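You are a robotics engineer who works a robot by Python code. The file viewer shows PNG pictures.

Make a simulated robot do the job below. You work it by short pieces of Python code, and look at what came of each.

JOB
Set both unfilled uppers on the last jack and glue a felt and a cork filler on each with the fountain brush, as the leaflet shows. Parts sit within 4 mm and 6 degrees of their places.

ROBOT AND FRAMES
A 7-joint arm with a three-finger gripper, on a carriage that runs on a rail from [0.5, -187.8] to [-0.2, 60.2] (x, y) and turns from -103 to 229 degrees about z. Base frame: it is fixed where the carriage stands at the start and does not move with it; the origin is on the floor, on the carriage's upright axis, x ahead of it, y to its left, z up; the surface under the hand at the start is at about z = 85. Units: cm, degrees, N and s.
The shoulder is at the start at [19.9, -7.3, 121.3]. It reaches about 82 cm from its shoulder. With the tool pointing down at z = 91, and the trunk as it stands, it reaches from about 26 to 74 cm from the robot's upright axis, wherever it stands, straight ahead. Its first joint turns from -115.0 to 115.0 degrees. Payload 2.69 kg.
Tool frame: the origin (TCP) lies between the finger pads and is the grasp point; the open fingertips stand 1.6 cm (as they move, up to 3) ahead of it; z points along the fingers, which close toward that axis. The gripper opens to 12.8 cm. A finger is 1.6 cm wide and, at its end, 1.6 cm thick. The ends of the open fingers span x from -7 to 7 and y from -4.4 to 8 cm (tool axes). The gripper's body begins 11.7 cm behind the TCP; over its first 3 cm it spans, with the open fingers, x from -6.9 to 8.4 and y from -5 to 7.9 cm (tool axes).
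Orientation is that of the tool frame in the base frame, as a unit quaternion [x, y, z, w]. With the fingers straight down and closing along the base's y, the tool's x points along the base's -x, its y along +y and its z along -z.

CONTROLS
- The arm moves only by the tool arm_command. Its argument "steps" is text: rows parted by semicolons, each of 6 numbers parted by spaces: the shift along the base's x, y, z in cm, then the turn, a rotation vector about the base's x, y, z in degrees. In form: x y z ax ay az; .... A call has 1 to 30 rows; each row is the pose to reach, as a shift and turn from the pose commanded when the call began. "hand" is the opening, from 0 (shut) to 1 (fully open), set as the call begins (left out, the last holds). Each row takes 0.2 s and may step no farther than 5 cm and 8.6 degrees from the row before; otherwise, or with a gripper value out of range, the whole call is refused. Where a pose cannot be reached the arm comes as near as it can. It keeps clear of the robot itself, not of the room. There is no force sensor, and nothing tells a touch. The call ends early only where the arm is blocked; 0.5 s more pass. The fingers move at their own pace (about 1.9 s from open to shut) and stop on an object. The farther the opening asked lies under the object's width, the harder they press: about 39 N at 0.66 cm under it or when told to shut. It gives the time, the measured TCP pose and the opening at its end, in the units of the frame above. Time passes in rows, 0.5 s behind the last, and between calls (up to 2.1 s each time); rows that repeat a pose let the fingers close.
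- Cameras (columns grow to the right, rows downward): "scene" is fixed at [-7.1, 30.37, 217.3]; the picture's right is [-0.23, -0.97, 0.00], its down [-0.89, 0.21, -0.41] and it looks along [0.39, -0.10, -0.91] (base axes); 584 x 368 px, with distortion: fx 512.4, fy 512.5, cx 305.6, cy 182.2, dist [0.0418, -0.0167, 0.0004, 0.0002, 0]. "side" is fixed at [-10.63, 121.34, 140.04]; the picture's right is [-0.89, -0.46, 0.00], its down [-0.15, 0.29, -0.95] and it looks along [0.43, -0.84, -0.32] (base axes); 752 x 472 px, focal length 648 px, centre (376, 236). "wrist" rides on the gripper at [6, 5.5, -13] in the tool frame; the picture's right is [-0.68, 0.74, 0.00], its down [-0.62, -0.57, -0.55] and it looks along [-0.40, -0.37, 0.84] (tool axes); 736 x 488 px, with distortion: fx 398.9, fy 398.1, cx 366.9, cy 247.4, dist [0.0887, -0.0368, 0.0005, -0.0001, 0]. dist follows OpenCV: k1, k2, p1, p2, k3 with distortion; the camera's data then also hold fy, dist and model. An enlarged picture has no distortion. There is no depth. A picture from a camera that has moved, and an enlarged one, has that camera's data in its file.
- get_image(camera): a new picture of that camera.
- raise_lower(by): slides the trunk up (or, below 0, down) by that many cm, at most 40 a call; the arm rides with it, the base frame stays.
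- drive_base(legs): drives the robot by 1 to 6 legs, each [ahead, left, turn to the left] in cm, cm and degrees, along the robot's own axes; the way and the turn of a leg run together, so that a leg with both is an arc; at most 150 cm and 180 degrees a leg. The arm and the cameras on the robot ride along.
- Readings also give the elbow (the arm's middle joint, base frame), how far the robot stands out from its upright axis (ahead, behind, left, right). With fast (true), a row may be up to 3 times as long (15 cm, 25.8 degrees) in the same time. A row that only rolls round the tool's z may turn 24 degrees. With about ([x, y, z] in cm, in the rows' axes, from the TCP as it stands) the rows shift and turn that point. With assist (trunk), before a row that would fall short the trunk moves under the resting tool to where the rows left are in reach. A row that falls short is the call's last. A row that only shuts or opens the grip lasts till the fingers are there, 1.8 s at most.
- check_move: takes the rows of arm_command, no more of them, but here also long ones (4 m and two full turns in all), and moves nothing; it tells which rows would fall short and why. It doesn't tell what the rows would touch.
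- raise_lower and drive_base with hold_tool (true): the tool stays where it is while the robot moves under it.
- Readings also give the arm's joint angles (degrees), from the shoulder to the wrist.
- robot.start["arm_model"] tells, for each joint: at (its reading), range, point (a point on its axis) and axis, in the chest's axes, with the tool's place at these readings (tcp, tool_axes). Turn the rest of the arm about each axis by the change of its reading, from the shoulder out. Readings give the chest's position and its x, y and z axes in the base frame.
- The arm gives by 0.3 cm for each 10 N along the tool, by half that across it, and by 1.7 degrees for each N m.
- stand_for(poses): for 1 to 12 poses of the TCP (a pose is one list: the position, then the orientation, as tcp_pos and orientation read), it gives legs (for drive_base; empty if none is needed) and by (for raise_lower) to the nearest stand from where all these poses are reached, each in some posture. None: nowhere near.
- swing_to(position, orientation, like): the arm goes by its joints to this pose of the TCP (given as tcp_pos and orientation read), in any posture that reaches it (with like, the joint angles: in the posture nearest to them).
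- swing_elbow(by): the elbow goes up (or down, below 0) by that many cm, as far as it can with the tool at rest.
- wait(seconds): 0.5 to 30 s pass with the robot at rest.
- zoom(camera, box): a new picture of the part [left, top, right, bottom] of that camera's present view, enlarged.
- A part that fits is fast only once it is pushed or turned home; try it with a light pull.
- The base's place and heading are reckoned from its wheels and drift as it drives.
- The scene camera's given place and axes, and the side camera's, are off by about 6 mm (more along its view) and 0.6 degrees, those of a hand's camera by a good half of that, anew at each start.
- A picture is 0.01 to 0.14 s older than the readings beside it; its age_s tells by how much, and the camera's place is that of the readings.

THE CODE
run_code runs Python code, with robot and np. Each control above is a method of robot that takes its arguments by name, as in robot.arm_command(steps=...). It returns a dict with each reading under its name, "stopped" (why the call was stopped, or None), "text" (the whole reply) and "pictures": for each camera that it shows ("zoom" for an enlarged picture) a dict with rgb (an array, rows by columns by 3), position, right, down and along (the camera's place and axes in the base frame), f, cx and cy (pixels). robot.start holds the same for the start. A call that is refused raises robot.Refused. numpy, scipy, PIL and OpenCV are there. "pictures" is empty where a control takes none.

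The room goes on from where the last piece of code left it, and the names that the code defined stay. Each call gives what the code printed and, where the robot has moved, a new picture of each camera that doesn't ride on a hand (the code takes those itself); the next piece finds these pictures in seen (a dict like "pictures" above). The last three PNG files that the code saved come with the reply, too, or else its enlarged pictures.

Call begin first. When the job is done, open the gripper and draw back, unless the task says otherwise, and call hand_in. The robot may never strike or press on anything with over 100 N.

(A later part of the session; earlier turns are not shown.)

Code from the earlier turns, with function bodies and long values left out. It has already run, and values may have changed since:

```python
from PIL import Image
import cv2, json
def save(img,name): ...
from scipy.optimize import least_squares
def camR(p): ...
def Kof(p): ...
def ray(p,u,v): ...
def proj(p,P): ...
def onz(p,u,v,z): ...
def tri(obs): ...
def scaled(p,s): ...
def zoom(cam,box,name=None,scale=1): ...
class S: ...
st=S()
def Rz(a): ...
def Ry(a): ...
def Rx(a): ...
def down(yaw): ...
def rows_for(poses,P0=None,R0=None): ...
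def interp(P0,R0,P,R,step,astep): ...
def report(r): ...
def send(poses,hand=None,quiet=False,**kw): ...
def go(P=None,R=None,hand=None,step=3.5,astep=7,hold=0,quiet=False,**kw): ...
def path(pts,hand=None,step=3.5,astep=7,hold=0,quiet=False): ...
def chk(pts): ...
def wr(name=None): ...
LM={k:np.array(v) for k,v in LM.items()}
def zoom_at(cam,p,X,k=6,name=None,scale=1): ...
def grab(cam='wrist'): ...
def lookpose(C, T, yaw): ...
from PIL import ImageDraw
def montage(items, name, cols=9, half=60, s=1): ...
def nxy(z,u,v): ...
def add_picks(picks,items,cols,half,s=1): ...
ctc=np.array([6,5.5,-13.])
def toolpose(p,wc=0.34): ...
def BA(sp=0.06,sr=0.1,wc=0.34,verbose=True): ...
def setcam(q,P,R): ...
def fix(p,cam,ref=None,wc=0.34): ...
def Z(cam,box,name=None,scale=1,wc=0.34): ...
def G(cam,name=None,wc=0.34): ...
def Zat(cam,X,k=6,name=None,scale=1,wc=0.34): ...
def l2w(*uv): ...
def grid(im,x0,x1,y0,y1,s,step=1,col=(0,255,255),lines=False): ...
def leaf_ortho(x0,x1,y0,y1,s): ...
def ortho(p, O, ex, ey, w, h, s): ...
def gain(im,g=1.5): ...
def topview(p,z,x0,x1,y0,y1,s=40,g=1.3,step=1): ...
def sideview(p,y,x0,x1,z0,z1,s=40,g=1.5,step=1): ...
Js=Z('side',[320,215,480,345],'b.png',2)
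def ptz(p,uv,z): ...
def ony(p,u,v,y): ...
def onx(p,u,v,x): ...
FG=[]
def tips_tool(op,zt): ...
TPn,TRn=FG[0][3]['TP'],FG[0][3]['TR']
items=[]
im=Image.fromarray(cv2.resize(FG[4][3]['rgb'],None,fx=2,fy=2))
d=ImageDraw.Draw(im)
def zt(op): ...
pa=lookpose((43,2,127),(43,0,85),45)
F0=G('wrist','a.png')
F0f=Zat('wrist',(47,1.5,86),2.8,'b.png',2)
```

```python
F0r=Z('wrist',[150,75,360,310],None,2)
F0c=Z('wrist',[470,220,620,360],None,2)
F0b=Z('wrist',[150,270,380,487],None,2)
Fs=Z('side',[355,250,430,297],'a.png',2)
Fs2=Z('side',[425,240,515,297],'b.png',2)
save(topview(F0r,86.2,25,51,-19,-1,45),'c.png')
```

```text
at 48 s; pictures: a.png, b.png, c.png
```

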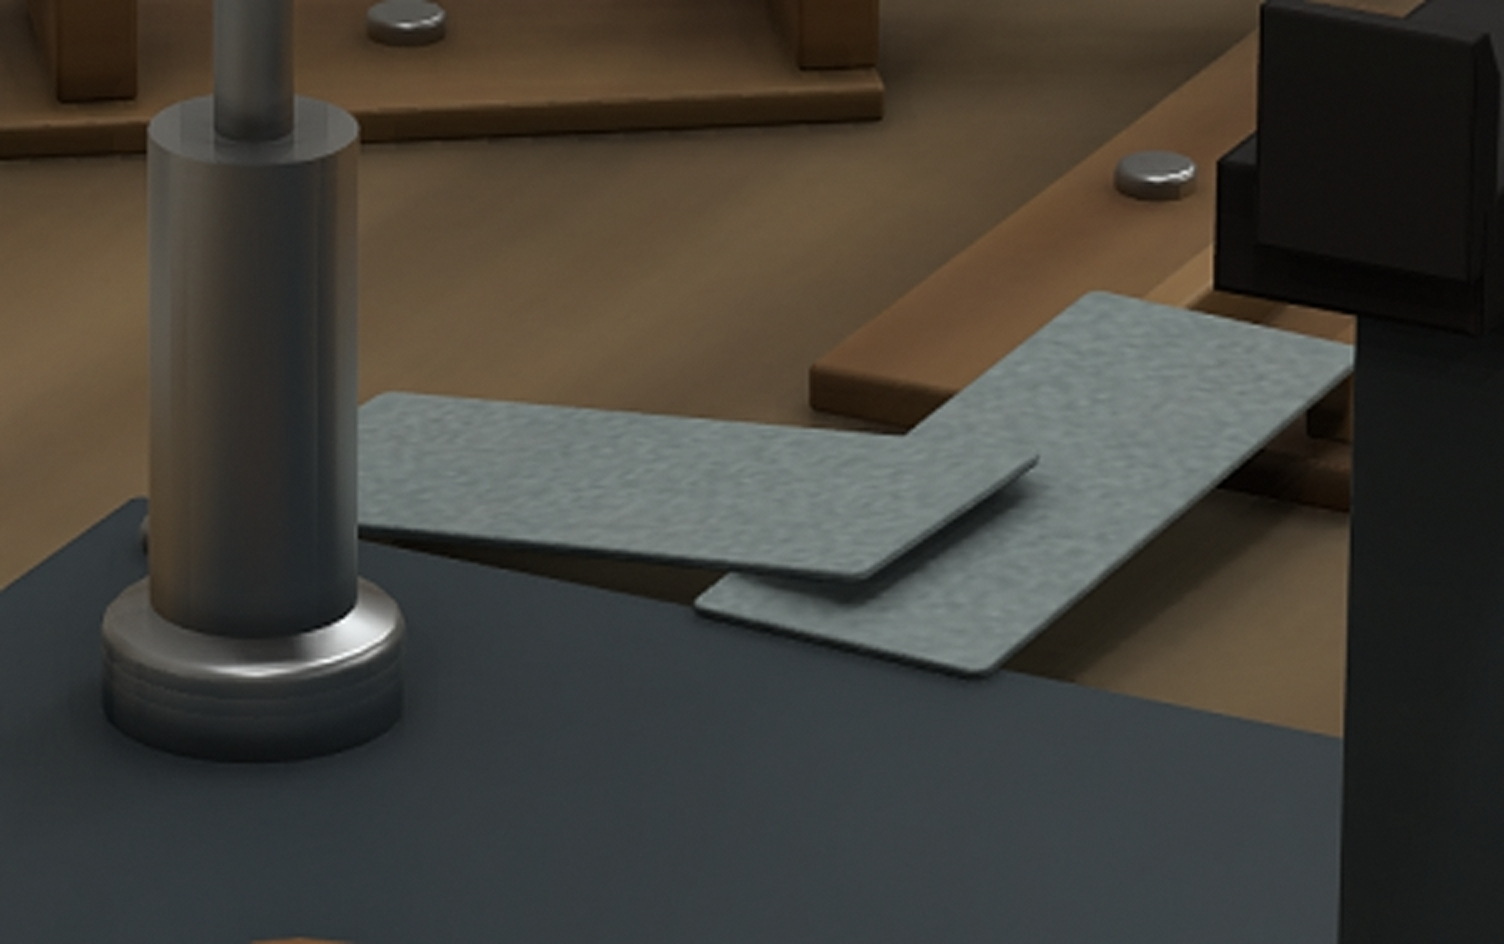

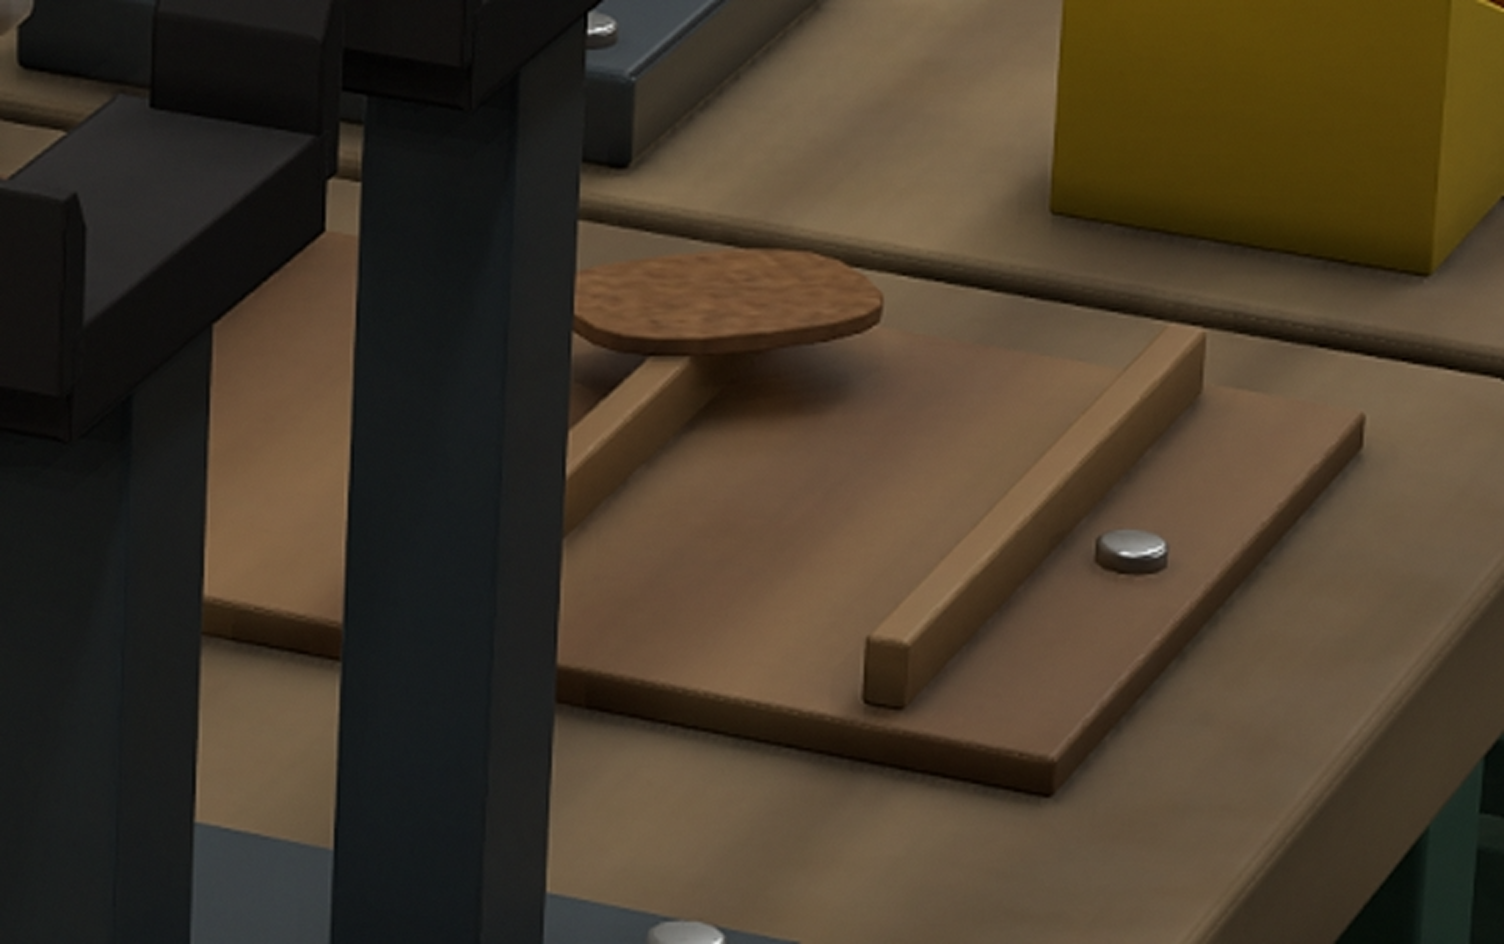

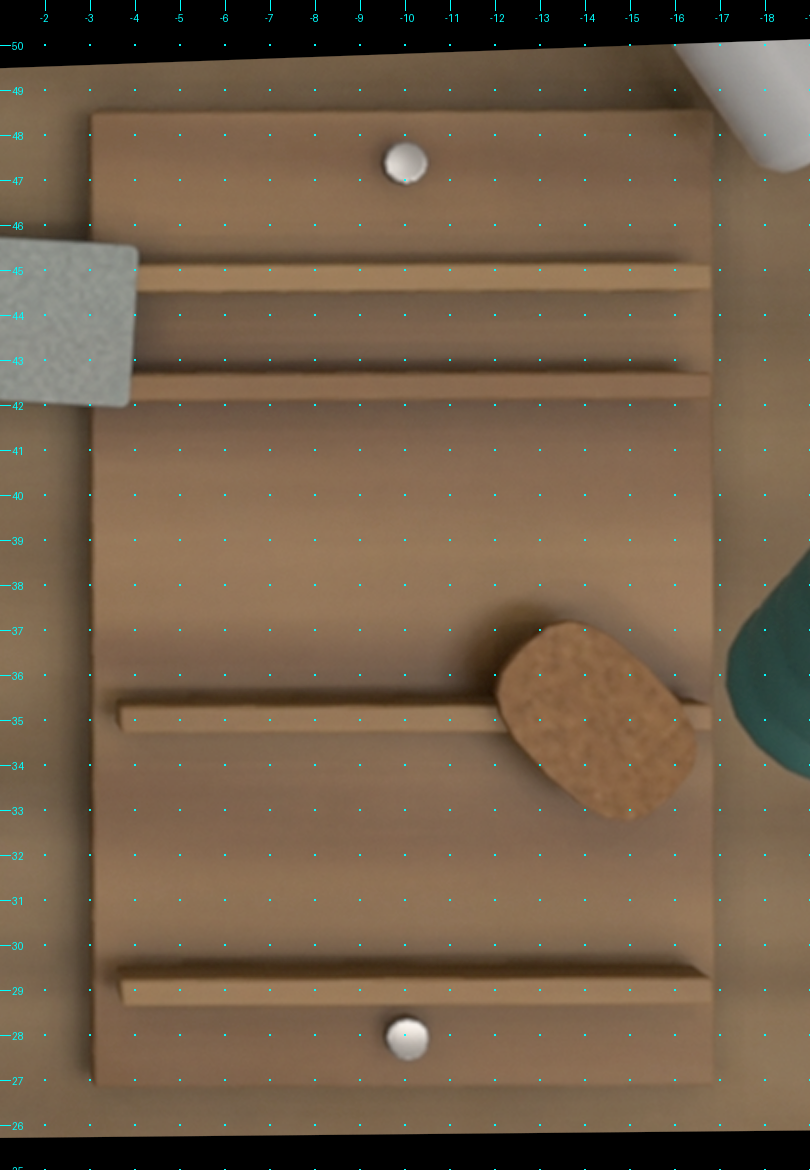

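```python
for k in ('BR','rf','pR'): print(k,proj(F0f,LM[k]),proj(Fs,LM[k]))
TF=[]
for n,a,b in [('top nr',(724,318),(1043,452)),('top nl',(920,353),(862,575)),('top fr',(633,797),(390,391)),('low lo+y',(966,253),(987,673)),('low hi+y',(946,452),(692,603)),('low hi-y',(442,405),(1095,288)),('low lo-y',(460,210),(1362,345)),('rack corner top',(495,570),(811,367)),('plate corner',(915,833),(134,496))]:
    X,e=tri([(F0f,*a),(Fs,*b)]); TF.append(X); print(n,X,e)
print('rack corner bottom',ony(Fs,811,406,TF[7][1]))
print('rail1 top',onx(Fs2,908,640,28.9),onx(Fs2,908,706,28.9),'rack corner',onx(Fs2,1055,760,26.65),onx(Fs2,1055,796,26.65))
print('plate FL corner',onx(Js,1001,909,26.97),onx(Js,1001,938,26.97))
def blob(p,z,x0,x1,y0,y1,kind,s=80,name=None):
    im=ortho(p,(x1,y1,z),(0,-1,0),(-1,0,0),y1-y0,x1-x0,s); f=cv2.GaussianBlur(im,(0,0),2).astype(float)
    if kind=='cork': m=(f[...,0]>f[...,2]*1.45)&(f[...,0]>f[...,1]*1.22)
    else: m=(f[...,1]>f[...,0]*0.98)&(f[...,1]>85)
    m=cv2.morphologyEx(m.astype(np.uint8),cv2.MORPH_OPEN,np.ones((7,7)))
    c=max(cv2.findContours(m,cv2.RETR_EXTERNAL,cv2.CHAIN_APPROX_NONE)[0],key=cv2.contourArea)
    M=cv2.moments(c); u,v=M['m10']/M['m00'],M['m01']/M['m00']
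    a=0.5*np.arctan2(2*M['mu11'],M['mu20']-M['mu02']); d=np.array([-np.sin(a),-np.cos(a)]); d*=np.sign(d[0])
    pts=np.stack([x1-c[:,0,1]/s,y1-c[:,0,0]/s],1); C=np.array([x1-v/s,y1-u/s]); n=np.array([-d[1],d[0]])
    L=np.ptp((pts-C)@d);Wd=np.ptp((pts-C)@n)
    if name:
        im=gain(im,1.3).copy(); cv2.drawContours(im,[c],-1,(255,0,0),1); save(grid(im,x0,x1,y0,y1,s),name)
    print('centre',C,'angle %.1f'%np.degrees(np.arctan2(d[1],d[0])),'size %.2f x %.2f'%(L,Wd)); return C,np.degrees(np.arctan2(d[1],d[0])),pts
C1,a1,corkpts=blob(F0c,86.25,41,48,13.5,20.5,'cork',name='a.png')
save(topview(Js,86.25,41,48,13.5,20.5,80),'b.png')
save(topview(F0b,88.7,44,66,-21,-1,45),'c.png')
```

```text
BR [[981.83 765.14]] [[181.74 529.28]]
rf [[119.23 489.95]] [[1155.06  164.54]]
pR [[1304.87  724.32]] [[ 251.4  -154.32]]
top nr [43.75  1.03 86.85] [0.06 0.06]
top nl [44.27  4.55 86.58] [0.07 0.07]
top fr [52.63 -0.45 85.39] [0.12 0.12]
low lo+y [42.43  5.34 86.11] [0.09 0.09]
low hi+y [46.04  5.09 86.11] [0.08 0.08]
low hi-y [45.45 -4.01 86.72] [0.08 0.08]
low lo-y [41.99 -3.75 86.76] [0.02 0.02]
rack corner top [48.55 -3.11 85.5 ] [0.07 0.07]
plate corner [53.03  4.75 85.89] [0.05 0.05]
rack corner bottom [48.47 -3.11 85.03]
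rail1 top [28.9  -4.33 86.34] [28.9  -4.5  85.34] rack corner [26.65 -3.75 85.32] [26.65 -3.86 84.77]
plate FL corner [26.97 25.76 86.04] [26.97 25.68 85.22]
centre [44.53 17.17] angle -82.0 size 4.68 x 3.24
at 48 s; pictures: a.png, b.png, c.png
```

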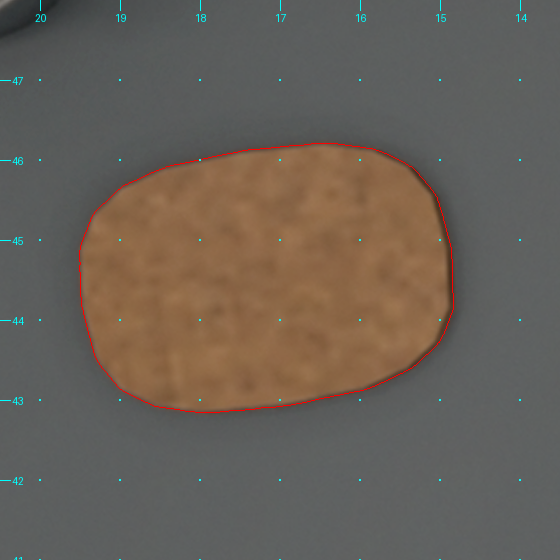

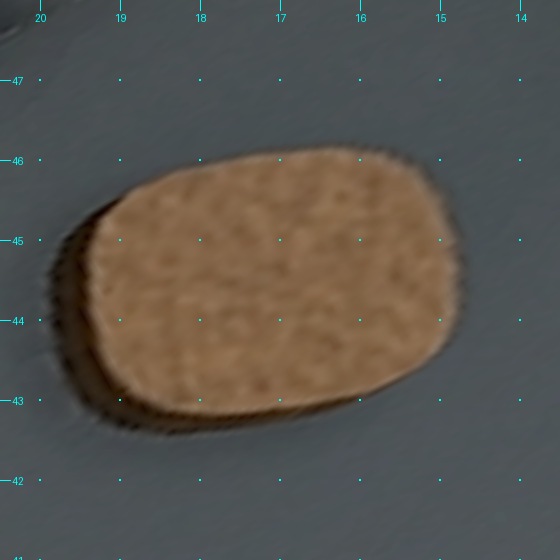

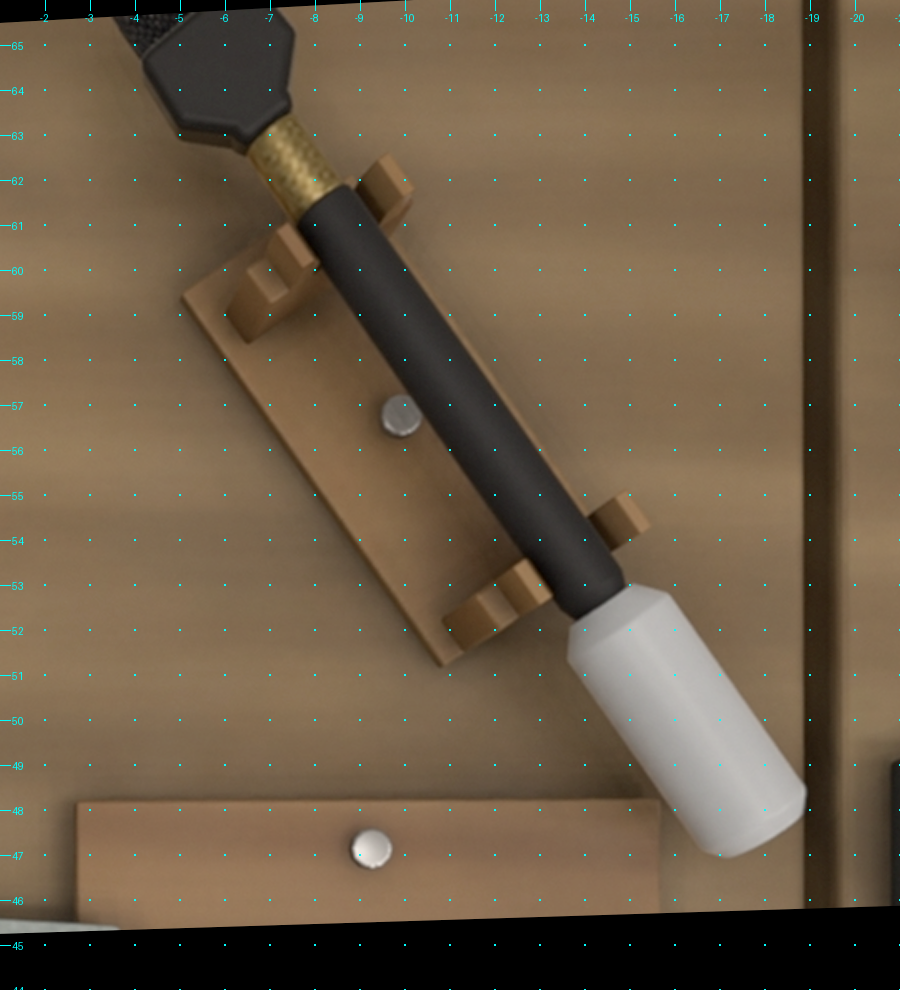

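```python
d=np.array([np.cos(np.radians(a1)),np.sin(np.radians(a1))]); n=np.array([-d[1],d[0]])
CO=np.stack([(corkpts-C1)@d,(corkpts-C1)@n],1); CO*=np.array([4.62/4.68,3.2/3.24])
from scipy.spatial import ConvexHull
def sdist(P,poly):
    h=ConvexHull(poly); inside=(h.equations[:,:2]@P+h.equations[:,2]).max()<0
    return np.linalg.norm(poly-P,axis=1).min()*(-1 if inside else 1)
def grip3(poly,phi):
    def f(x): return [sdist(x[:2]+x[2]*np.array([np.cos(a),np.sin(a)]),poly)-0.8 for a in np.radians([phi,phi+120,phi+240])]
    s=least_squares(f,[0,0,2.8],diff_step=1e-3); return s.x
for phi in range(0,100,10):
    g=grip3(CO,phi); print(phi,g,'opening %.2f'%(2*(g[2]-0.8)))
def fingers(P,R,op):
    return P+R.apply(tips_tool(op,zt(op)))
def yaw_for(fdir): return fdir-90   # yaw of down() that puts the tool's +y finger at this bearing
for y in (38,38-120,38+120): print(y,(np.array([90,210,330])+y)%360, down(y).apply(ctc))
```

```text
0 [ 0.4  -0.    2.71] opening 3.82
10 [0.36 0.18 2.73] opening 3.85
20 [0.22 0.34 2.76] opening 3.93
30 [-0.    0.39  2.78] opening 3.97
40 [-0.22  0.33  2.77] opening 3.93
50 [-0.37  0.19  2.72] opening 3.84
60 [-0.4   0.    2.71] opening 3.82
70 [-0.36 -0.18  2.72] opening 3.85
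80 [-0.22 -0.33  2.76] opening 3.92
90 [-0.01 -0.39  2.79] opening 3.98
38 [128 248   8] [-8.11  0.64 13.  ]
-82 [  8 128 248] [ 4.61  6.71 13.  ]
158 [248   8 128] [ 3.5  -7.35 13.  ]
at 48 s; pictures: none, as the robot has not moved
```

```python
def H(op): return op/12.8
Gc=np.array([44.52,17.15])+0.4*np.array([np.cos(np.radians(98)),np.sin(np.radians(98))])
chk([((*Gc,112),down(8)),((*Gc,89),down(8))])
go((*Gc,112),down(8),hand=H(5.6))
go((*Gc,94),hold=1)
go((*Gc,86.0+2.95+0.6),step=1.5,hold=2)
def overlay(p,curves,name=None,col=(255,0,0),g=1.3):
    im=Image.fromarray(gain(p['rgb'],g)); d=ImageDraw.Draw(im)
    for c in curves:
        uv=proj(p,c)
        if len(uv)==1: u,v=uv[0]; d.line([u-6,v,u+6,v],fill=col); d.line([u,v-6,u,v+6],fill=col)
        else: d.line([tuple(q) for q in uv],fill=col)
    if name: im.save(name)
    return np.array(im)
def circ(C,r,R=None):
    a=np.linspace(0,2*np.pi,40); c=np.stack([r*np.cos(a),r*np.sin(a),0*a],1)
    return np.array(C)+(R.apply(c) if R is not None else c)
def tipcurves(P,R,op): return [circ(f,0.8,R) for f in fingers(P,R,op)]
w=Zat('wrist',(44.5,17.2,86.2),3,None,1.5); s=Zat('side',(44.5,17.2,87),8,None,2)
tc=tipcurves(w['TP'],w['TR'],st.last['opening']); print(w['TP'])
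overlay(w,tc,'a.png'); overlay(s,tc,'b.png',g=1.8)
blob(w,86.25,41,48,13.5,20.5,'cork');
```

```text
every row is in reach
t=50.2 tcp [ 44.67  17.63 111.93] err [ 0.21  0.08 -0.07] rerr [ 0.24 -0.1  -0.09] open 5.59 J [-52.4, 42.4, 9.8, 115.6, -17.1, 63.9, -15.3] stopped None
t=51.9 tcp [44.5  17.56 94.01] err [0.04 0.01 0.01] rerr [ 0.13 -0.22  0.02] open 5.59 J [-60.1, 52.9, 38.7, 124.1, -4.5, 19.7, -6.2] stopped None
t=53.0 tcp [44.49 17.44 89.55] err [ 0.03 -0.11  0.  ] rerr [ 0.13 -0.22  0.02] open 5.59 J [-60.7, 53.6, 47.3, 122.6, -2.1, 11.5, -4.6] stopped None
[44.52 17.46 89.54]
Traceback (most recent call last):
  File "code25", line 23, in <module>
    blob(w,86.25,41,48,13.5,20.5,'cork');
    ~~~~^^^^^^^^^^^^^^^^^^^^^^^^^^^^^^^^
  File "code23", line 14, in blob
    c=max(cv2.findContours(m,cv2.RETR_EXTERNAL,cv2.CHAIN_APPROX_NONE)[0],key=cv2.contourArea)
ValueError: max() iterable argument is empty
at 53 s; pictures: scene, side, a.png, b.png
```

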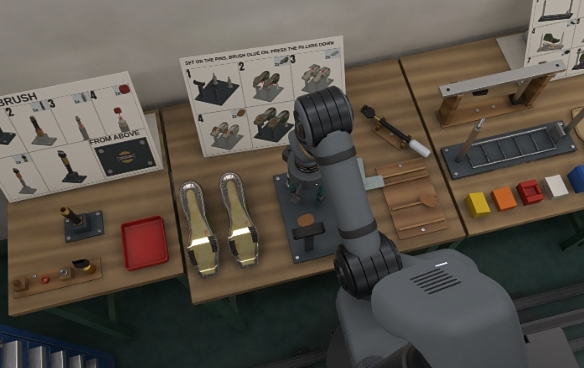

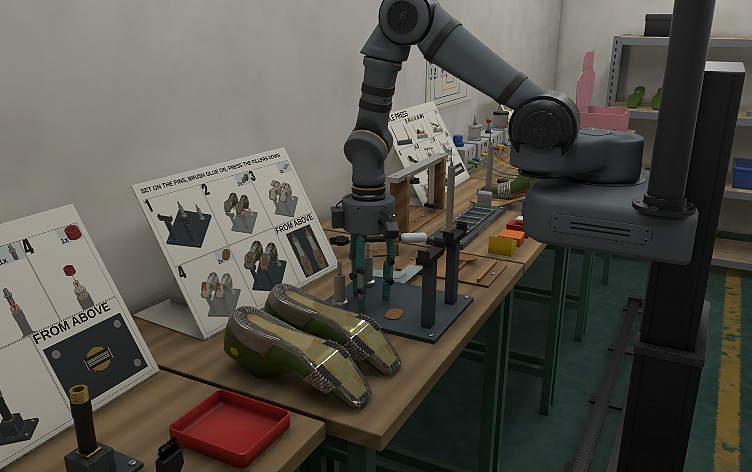

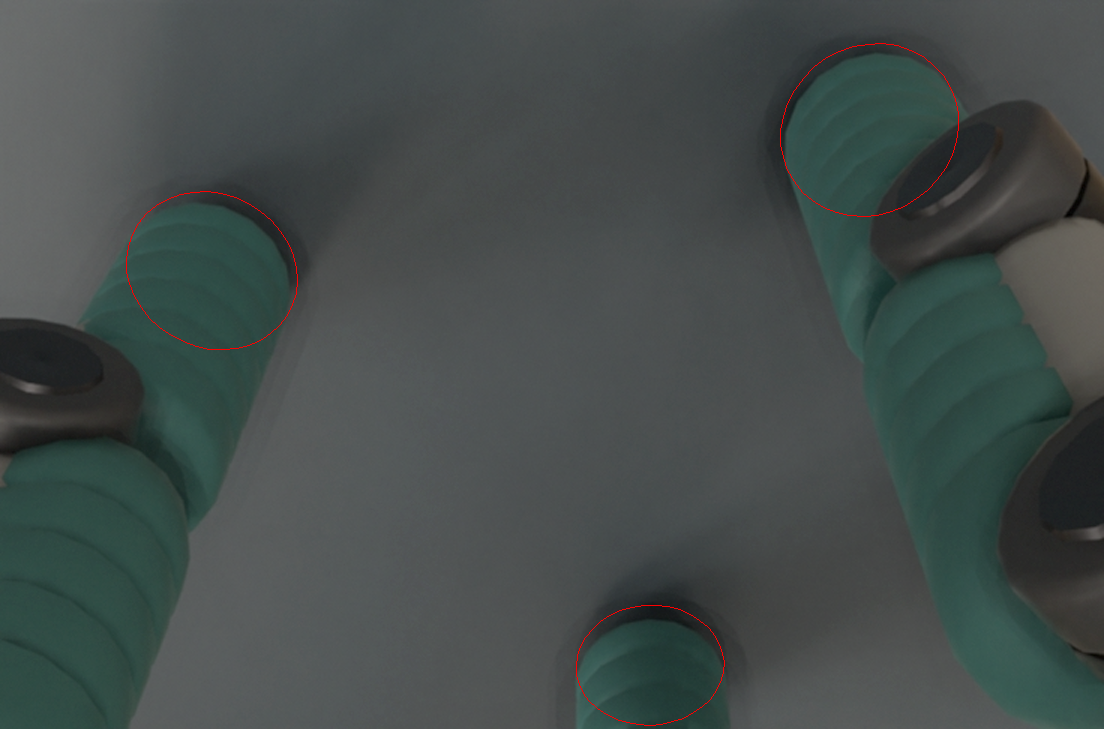

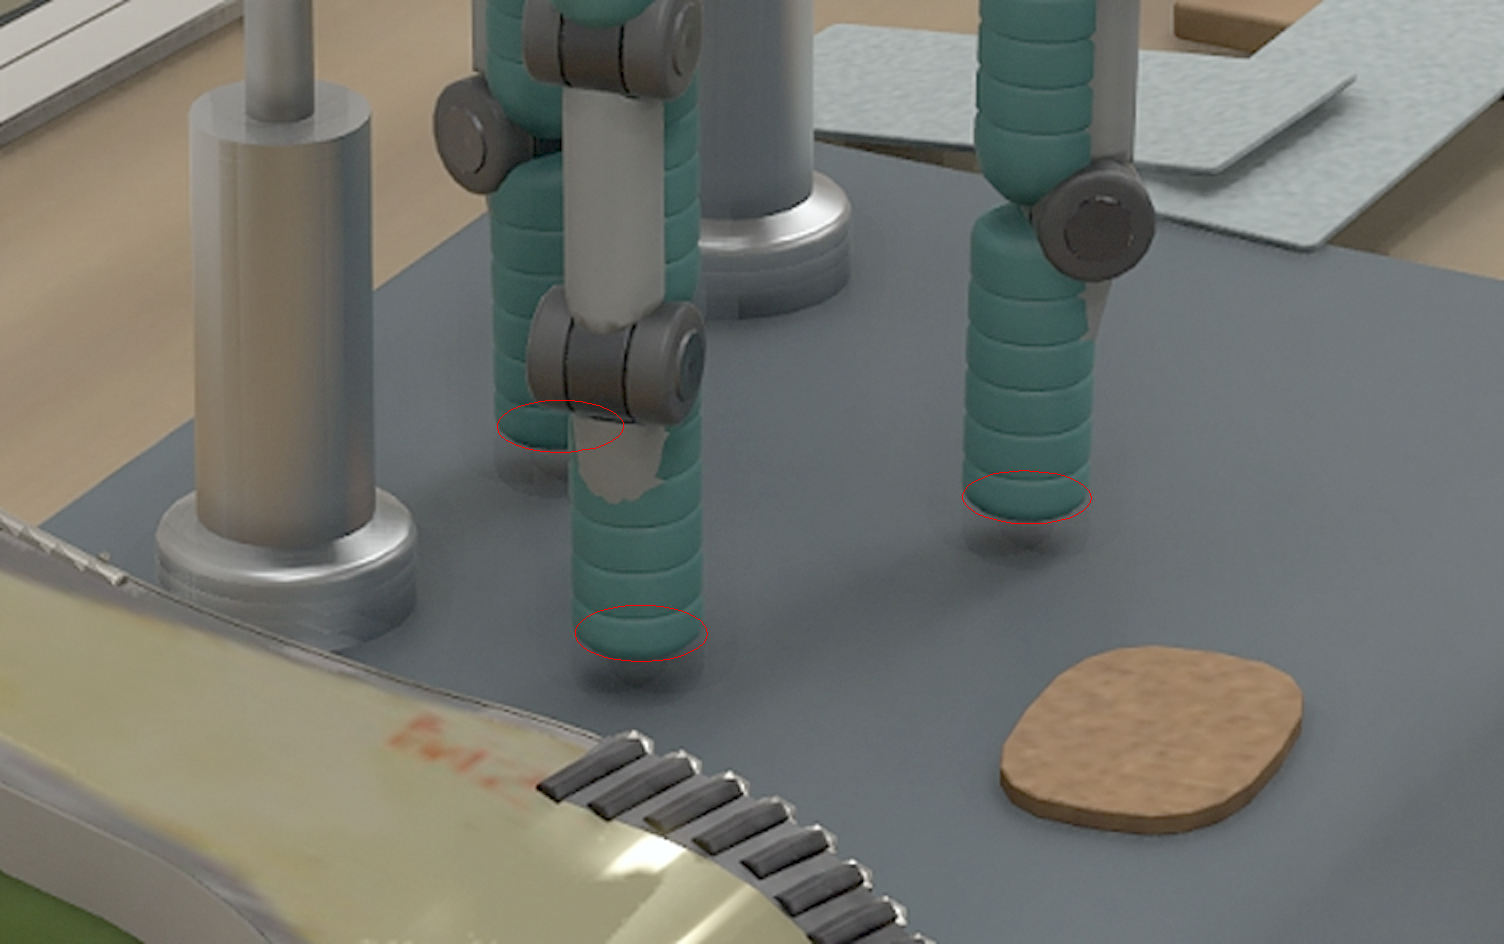

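```python
s=Zat('side',(39,18,87),6,None,2)
save(topview(s,86.27,30,48,11,25,50),'a.png')
go((*Gc,99),hold=1)
sc=Z('scene',[260,140,460,280],'b.png',2)
w=G('wrist','c.png')
```

```text
t=54.1 tcp [44.43 17.64 99.05] err [-0.03  0.09  0.05] rerr [ 0.13 -0.22  0.02] open 5.59 J [-57.9, 49.9, 28.9, 125.2, -7.3, 29.8, -7.9] stopped None
at 54 s; pictures: scene, side, a.png, b.png, c.png
```

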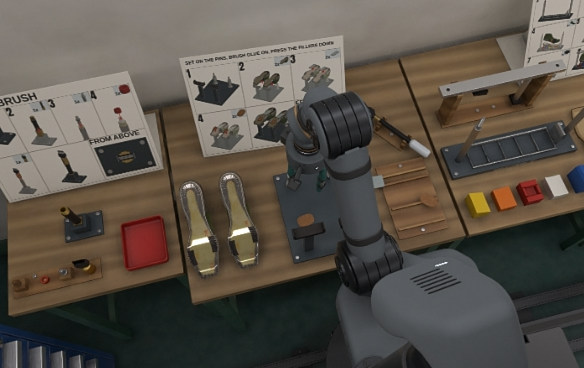

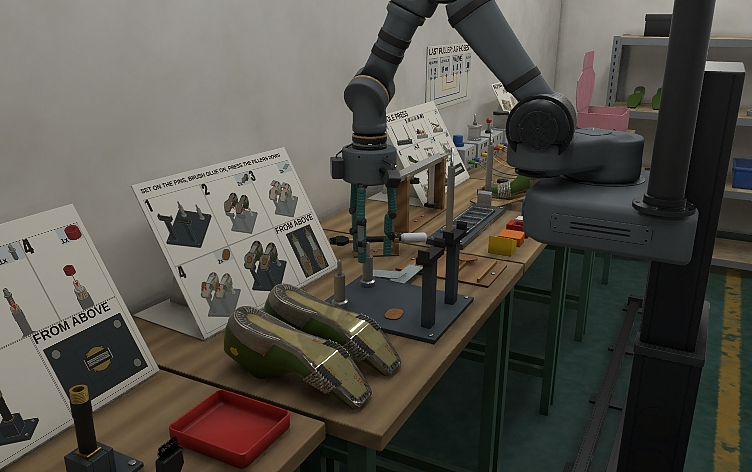

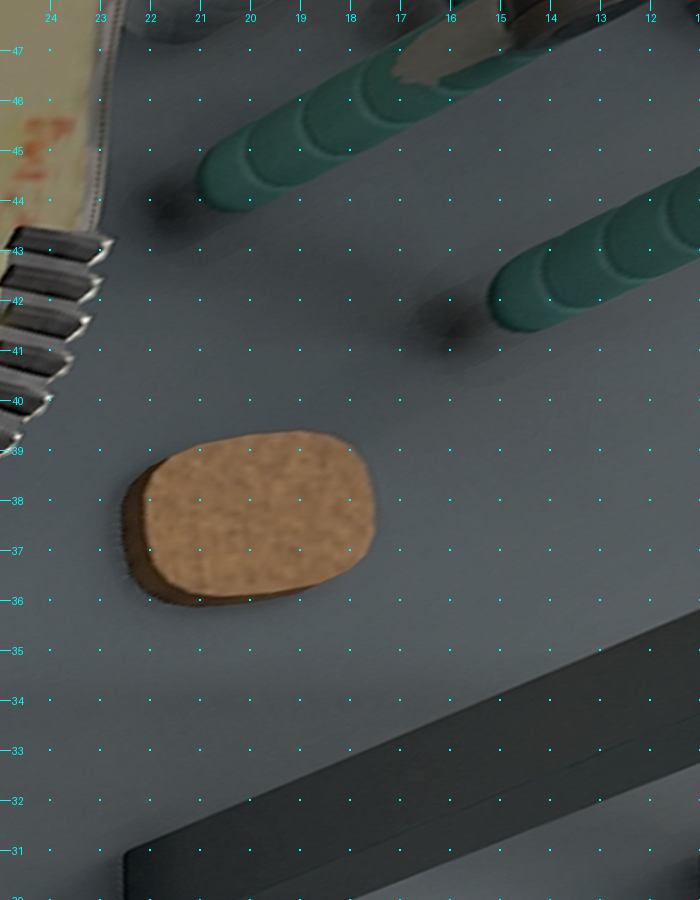

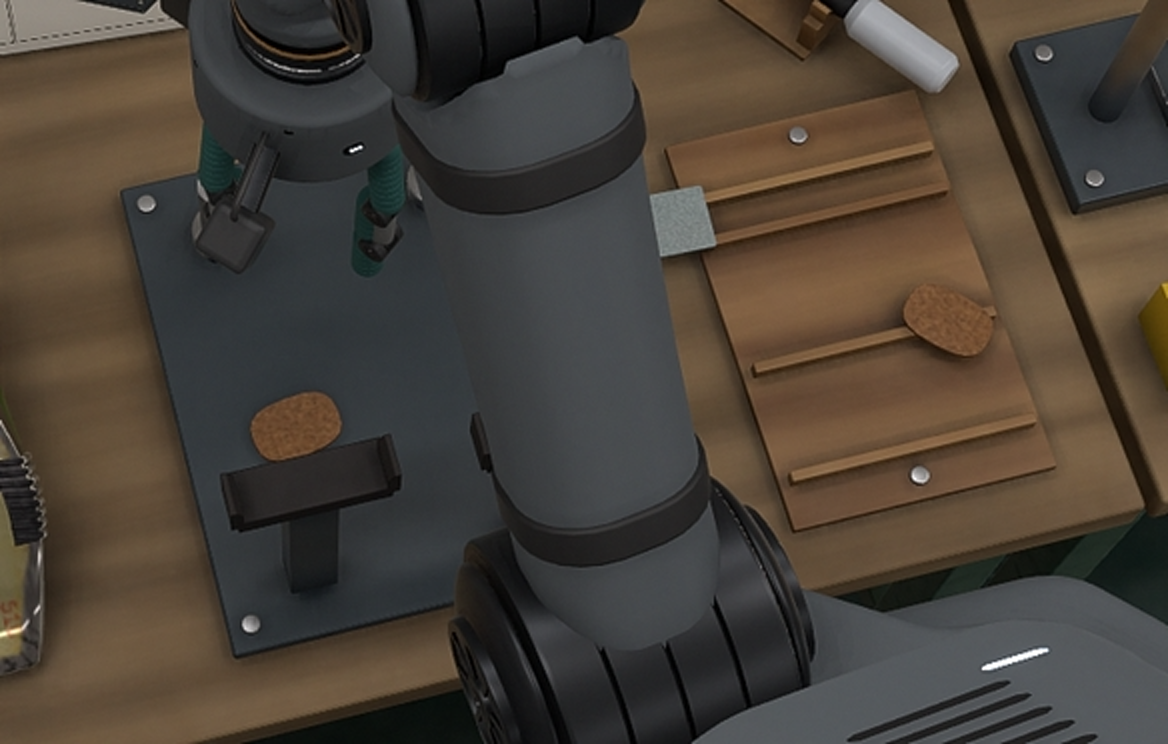

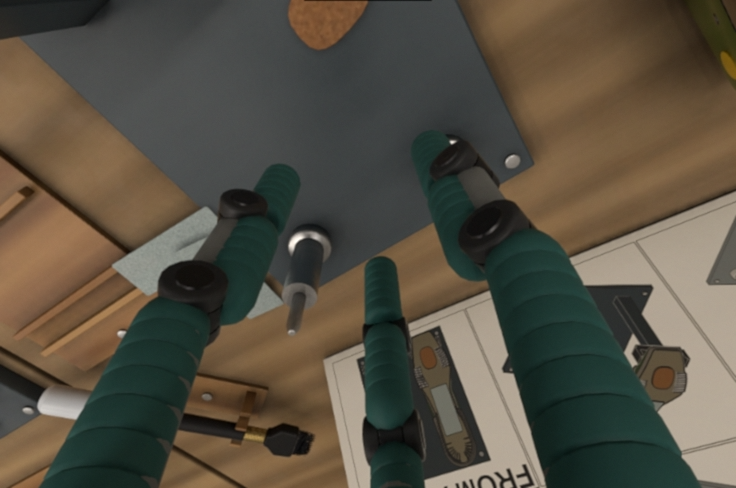

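```python
go((44.5,17.5,107))
go((38.5,20,107),down(-112),hold=2)
w=Zat('wrist',(37.75,19.85,86.25),3,None,1.5)
C1,a1,_=blob(w,86.27,34,41.5,16,23.5,'cork',name='a.png')
```

```text
t=55.2 tcp [ 44.55  17.49 106.99] err [ 0.05 -0.01 -0.01] rerr [ 0.24 -0.21  0.02] open 5.59 J [-54.6, 45.6, 15.8, 121.2, -12.8, 49.8, -12.3] stopped None
t=59.3 tcp [ 38.59  19.91 106.83] err [ 0.09 -0.09 -0.17] rerr [ 0.22  0.29 -0.02] open 5.59 J [-73.2, 63.3, 14.2, 124.1, -12.5, 48.8, 108.9] stopped None
centre [37.7  19.91] angle -82.4 size 4.64 x 3.26
at 59 s; pictures: scene, side, a.png
```

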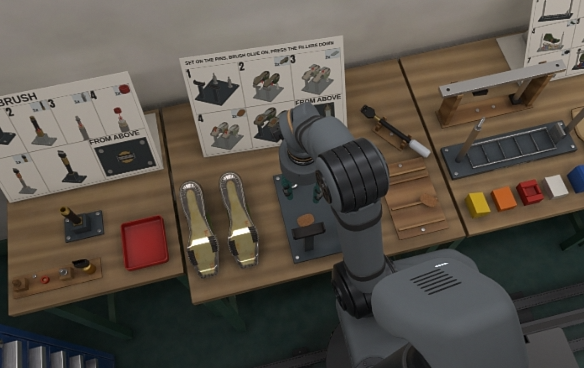

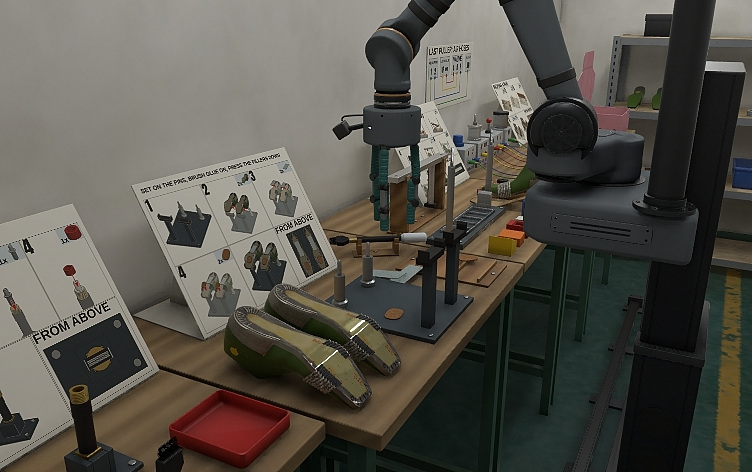

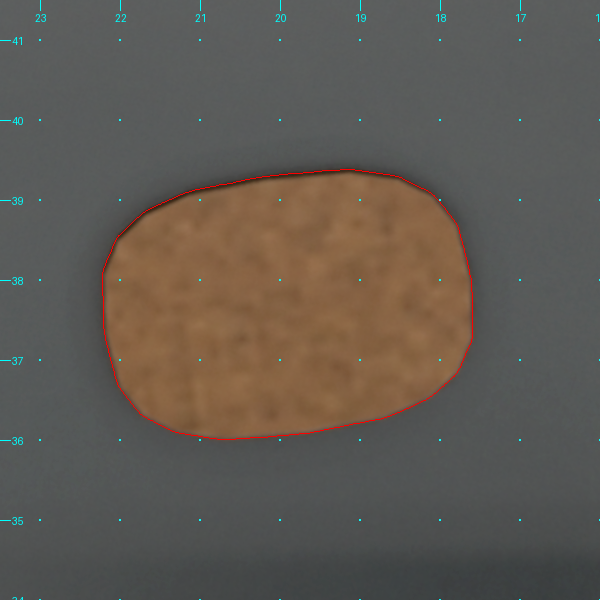

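```python
Gc=np.array([37.69,19.9])+0.4*np.array([np.cos(np.radians(97.6)),np.sin(np.radians(97.6))])
chk([((*Gc,100),down(-112.4)),((*Gc,88.8),down(-112.4))])
go((*Gc,100),down(-112.4))
go((*Gc,92),step=2,hold=1)
s=Z('side',[330,170,480,340],'a.png',2); w=G('wrist','b.png')
```

```text
every row is in reach
t=60.3 tcp [37.82 20.39 99.97] err [ 0.18  0.09 -0.03] rerr [ 0.    0.   -0.19] open 5.59 J [-79.6, 70.0, 25.9, 127.3, -7.8, 31.2, 113.9] stopped None
t=61.7 tcp [37.62 20.36 91.99] err [-0.02  0.06 -0.01] rerr [ 0.1   0.06 -0.19] open 5.59 J [-81.6, 72.3, 41.5, 127.0, -2.9, 13.4, 117.9] stopped None
at 62 s; pictures: scene, side, a.png, b.png
```

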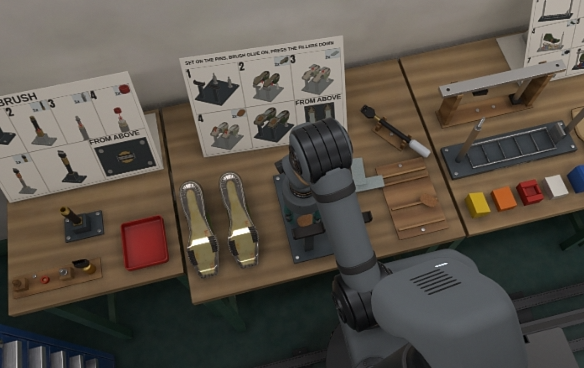

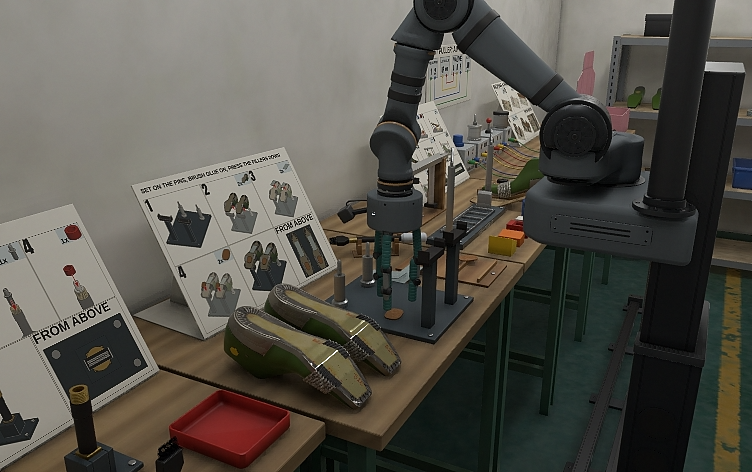

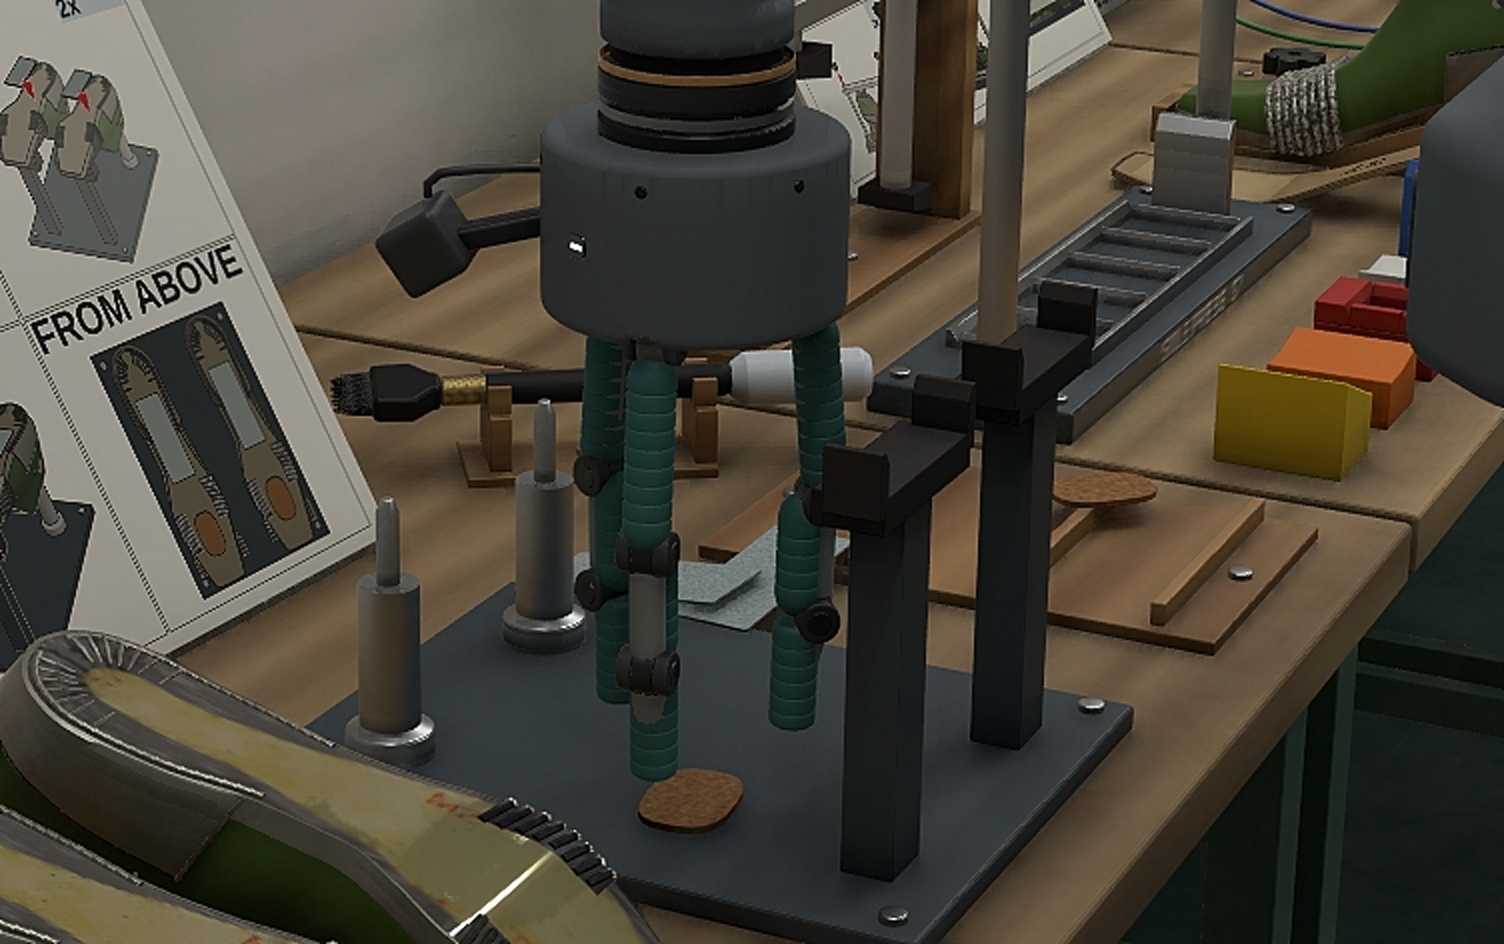

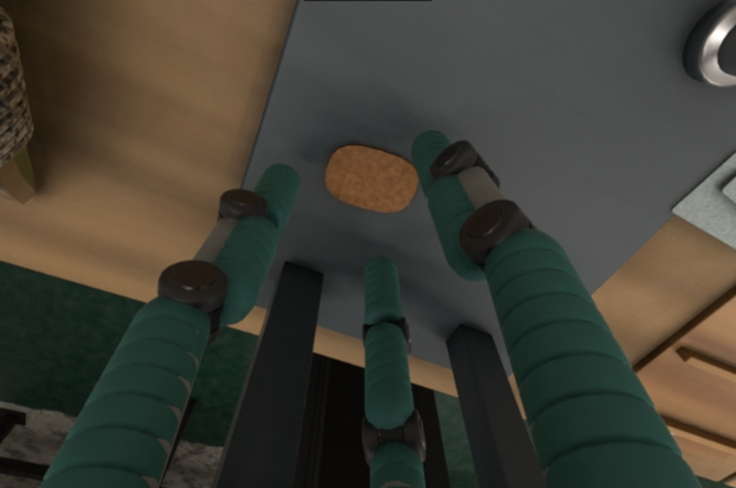

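```python
def tipz_side(zs,P,R,op,idx=(0,1,2)):
    im=zs['rgb'].astype(float); g=((im[...,1]-im[...,0])/(im[...,1]+im[...,0]+8)); out=[]
    for i in idx:
        X=fingers(P,R,op)[i]; d=zs['position']-X; d[2]=0; d/=np.linalg.norm(d); N=X+0.72*d
        u,v=proj(zs,N)[0]; u=int(round(u)); v=int(v)
        col=g[:,u-6:u+7].mean(1); seg=col[v-40:v+25]; th=(np.median(seg[:15])+np.median(seg[-8:]))/2
        k=np.where(seg>th)[0].max(); vv=v-40+k+((seg[k]-th)/(seg[k]-seg[k+1]) if k+1<len(seg) else 0)
        o,r_=ray(zs,u,vv); Q=o+r_*((N-o)@d)/(r_@d); out.append(Q[2])
    return np.array(out)
ims=[]
for z in (89.4,89.1,88.95,88.8):
    r=go((*Gc,z),step=1,hold=2,quiet=True)
    s=Zat('side',(*Gc,87),8,None,1); ims.append(gain(s['rgb'],1.8))
    print(z,r['tcp_pos'],tipz_side(s,st.P,st.R,5.6))
save(np.vstack([np.hstack(ims[:2]),np.hstack(ims[2:])]),'a.png')
w=Zat('wrist',(37.7,19.9,86.2),3,'b.png',1.5)
```

```text
89.4 [37.63, 20.37, 89.44] [85.85 86.46 86.45]
89.1 [37.65, 20.31, 89.05] [85.55 86.15 86.13]
88.95 [37.61, 20.49, 89.01] [85.39 86.1  86.09]
88.8 [37.61, 20.49, 89.0] [85.26 86.1  86.09]
at 65 s; pictures: scene, side, a.png, b.png
```

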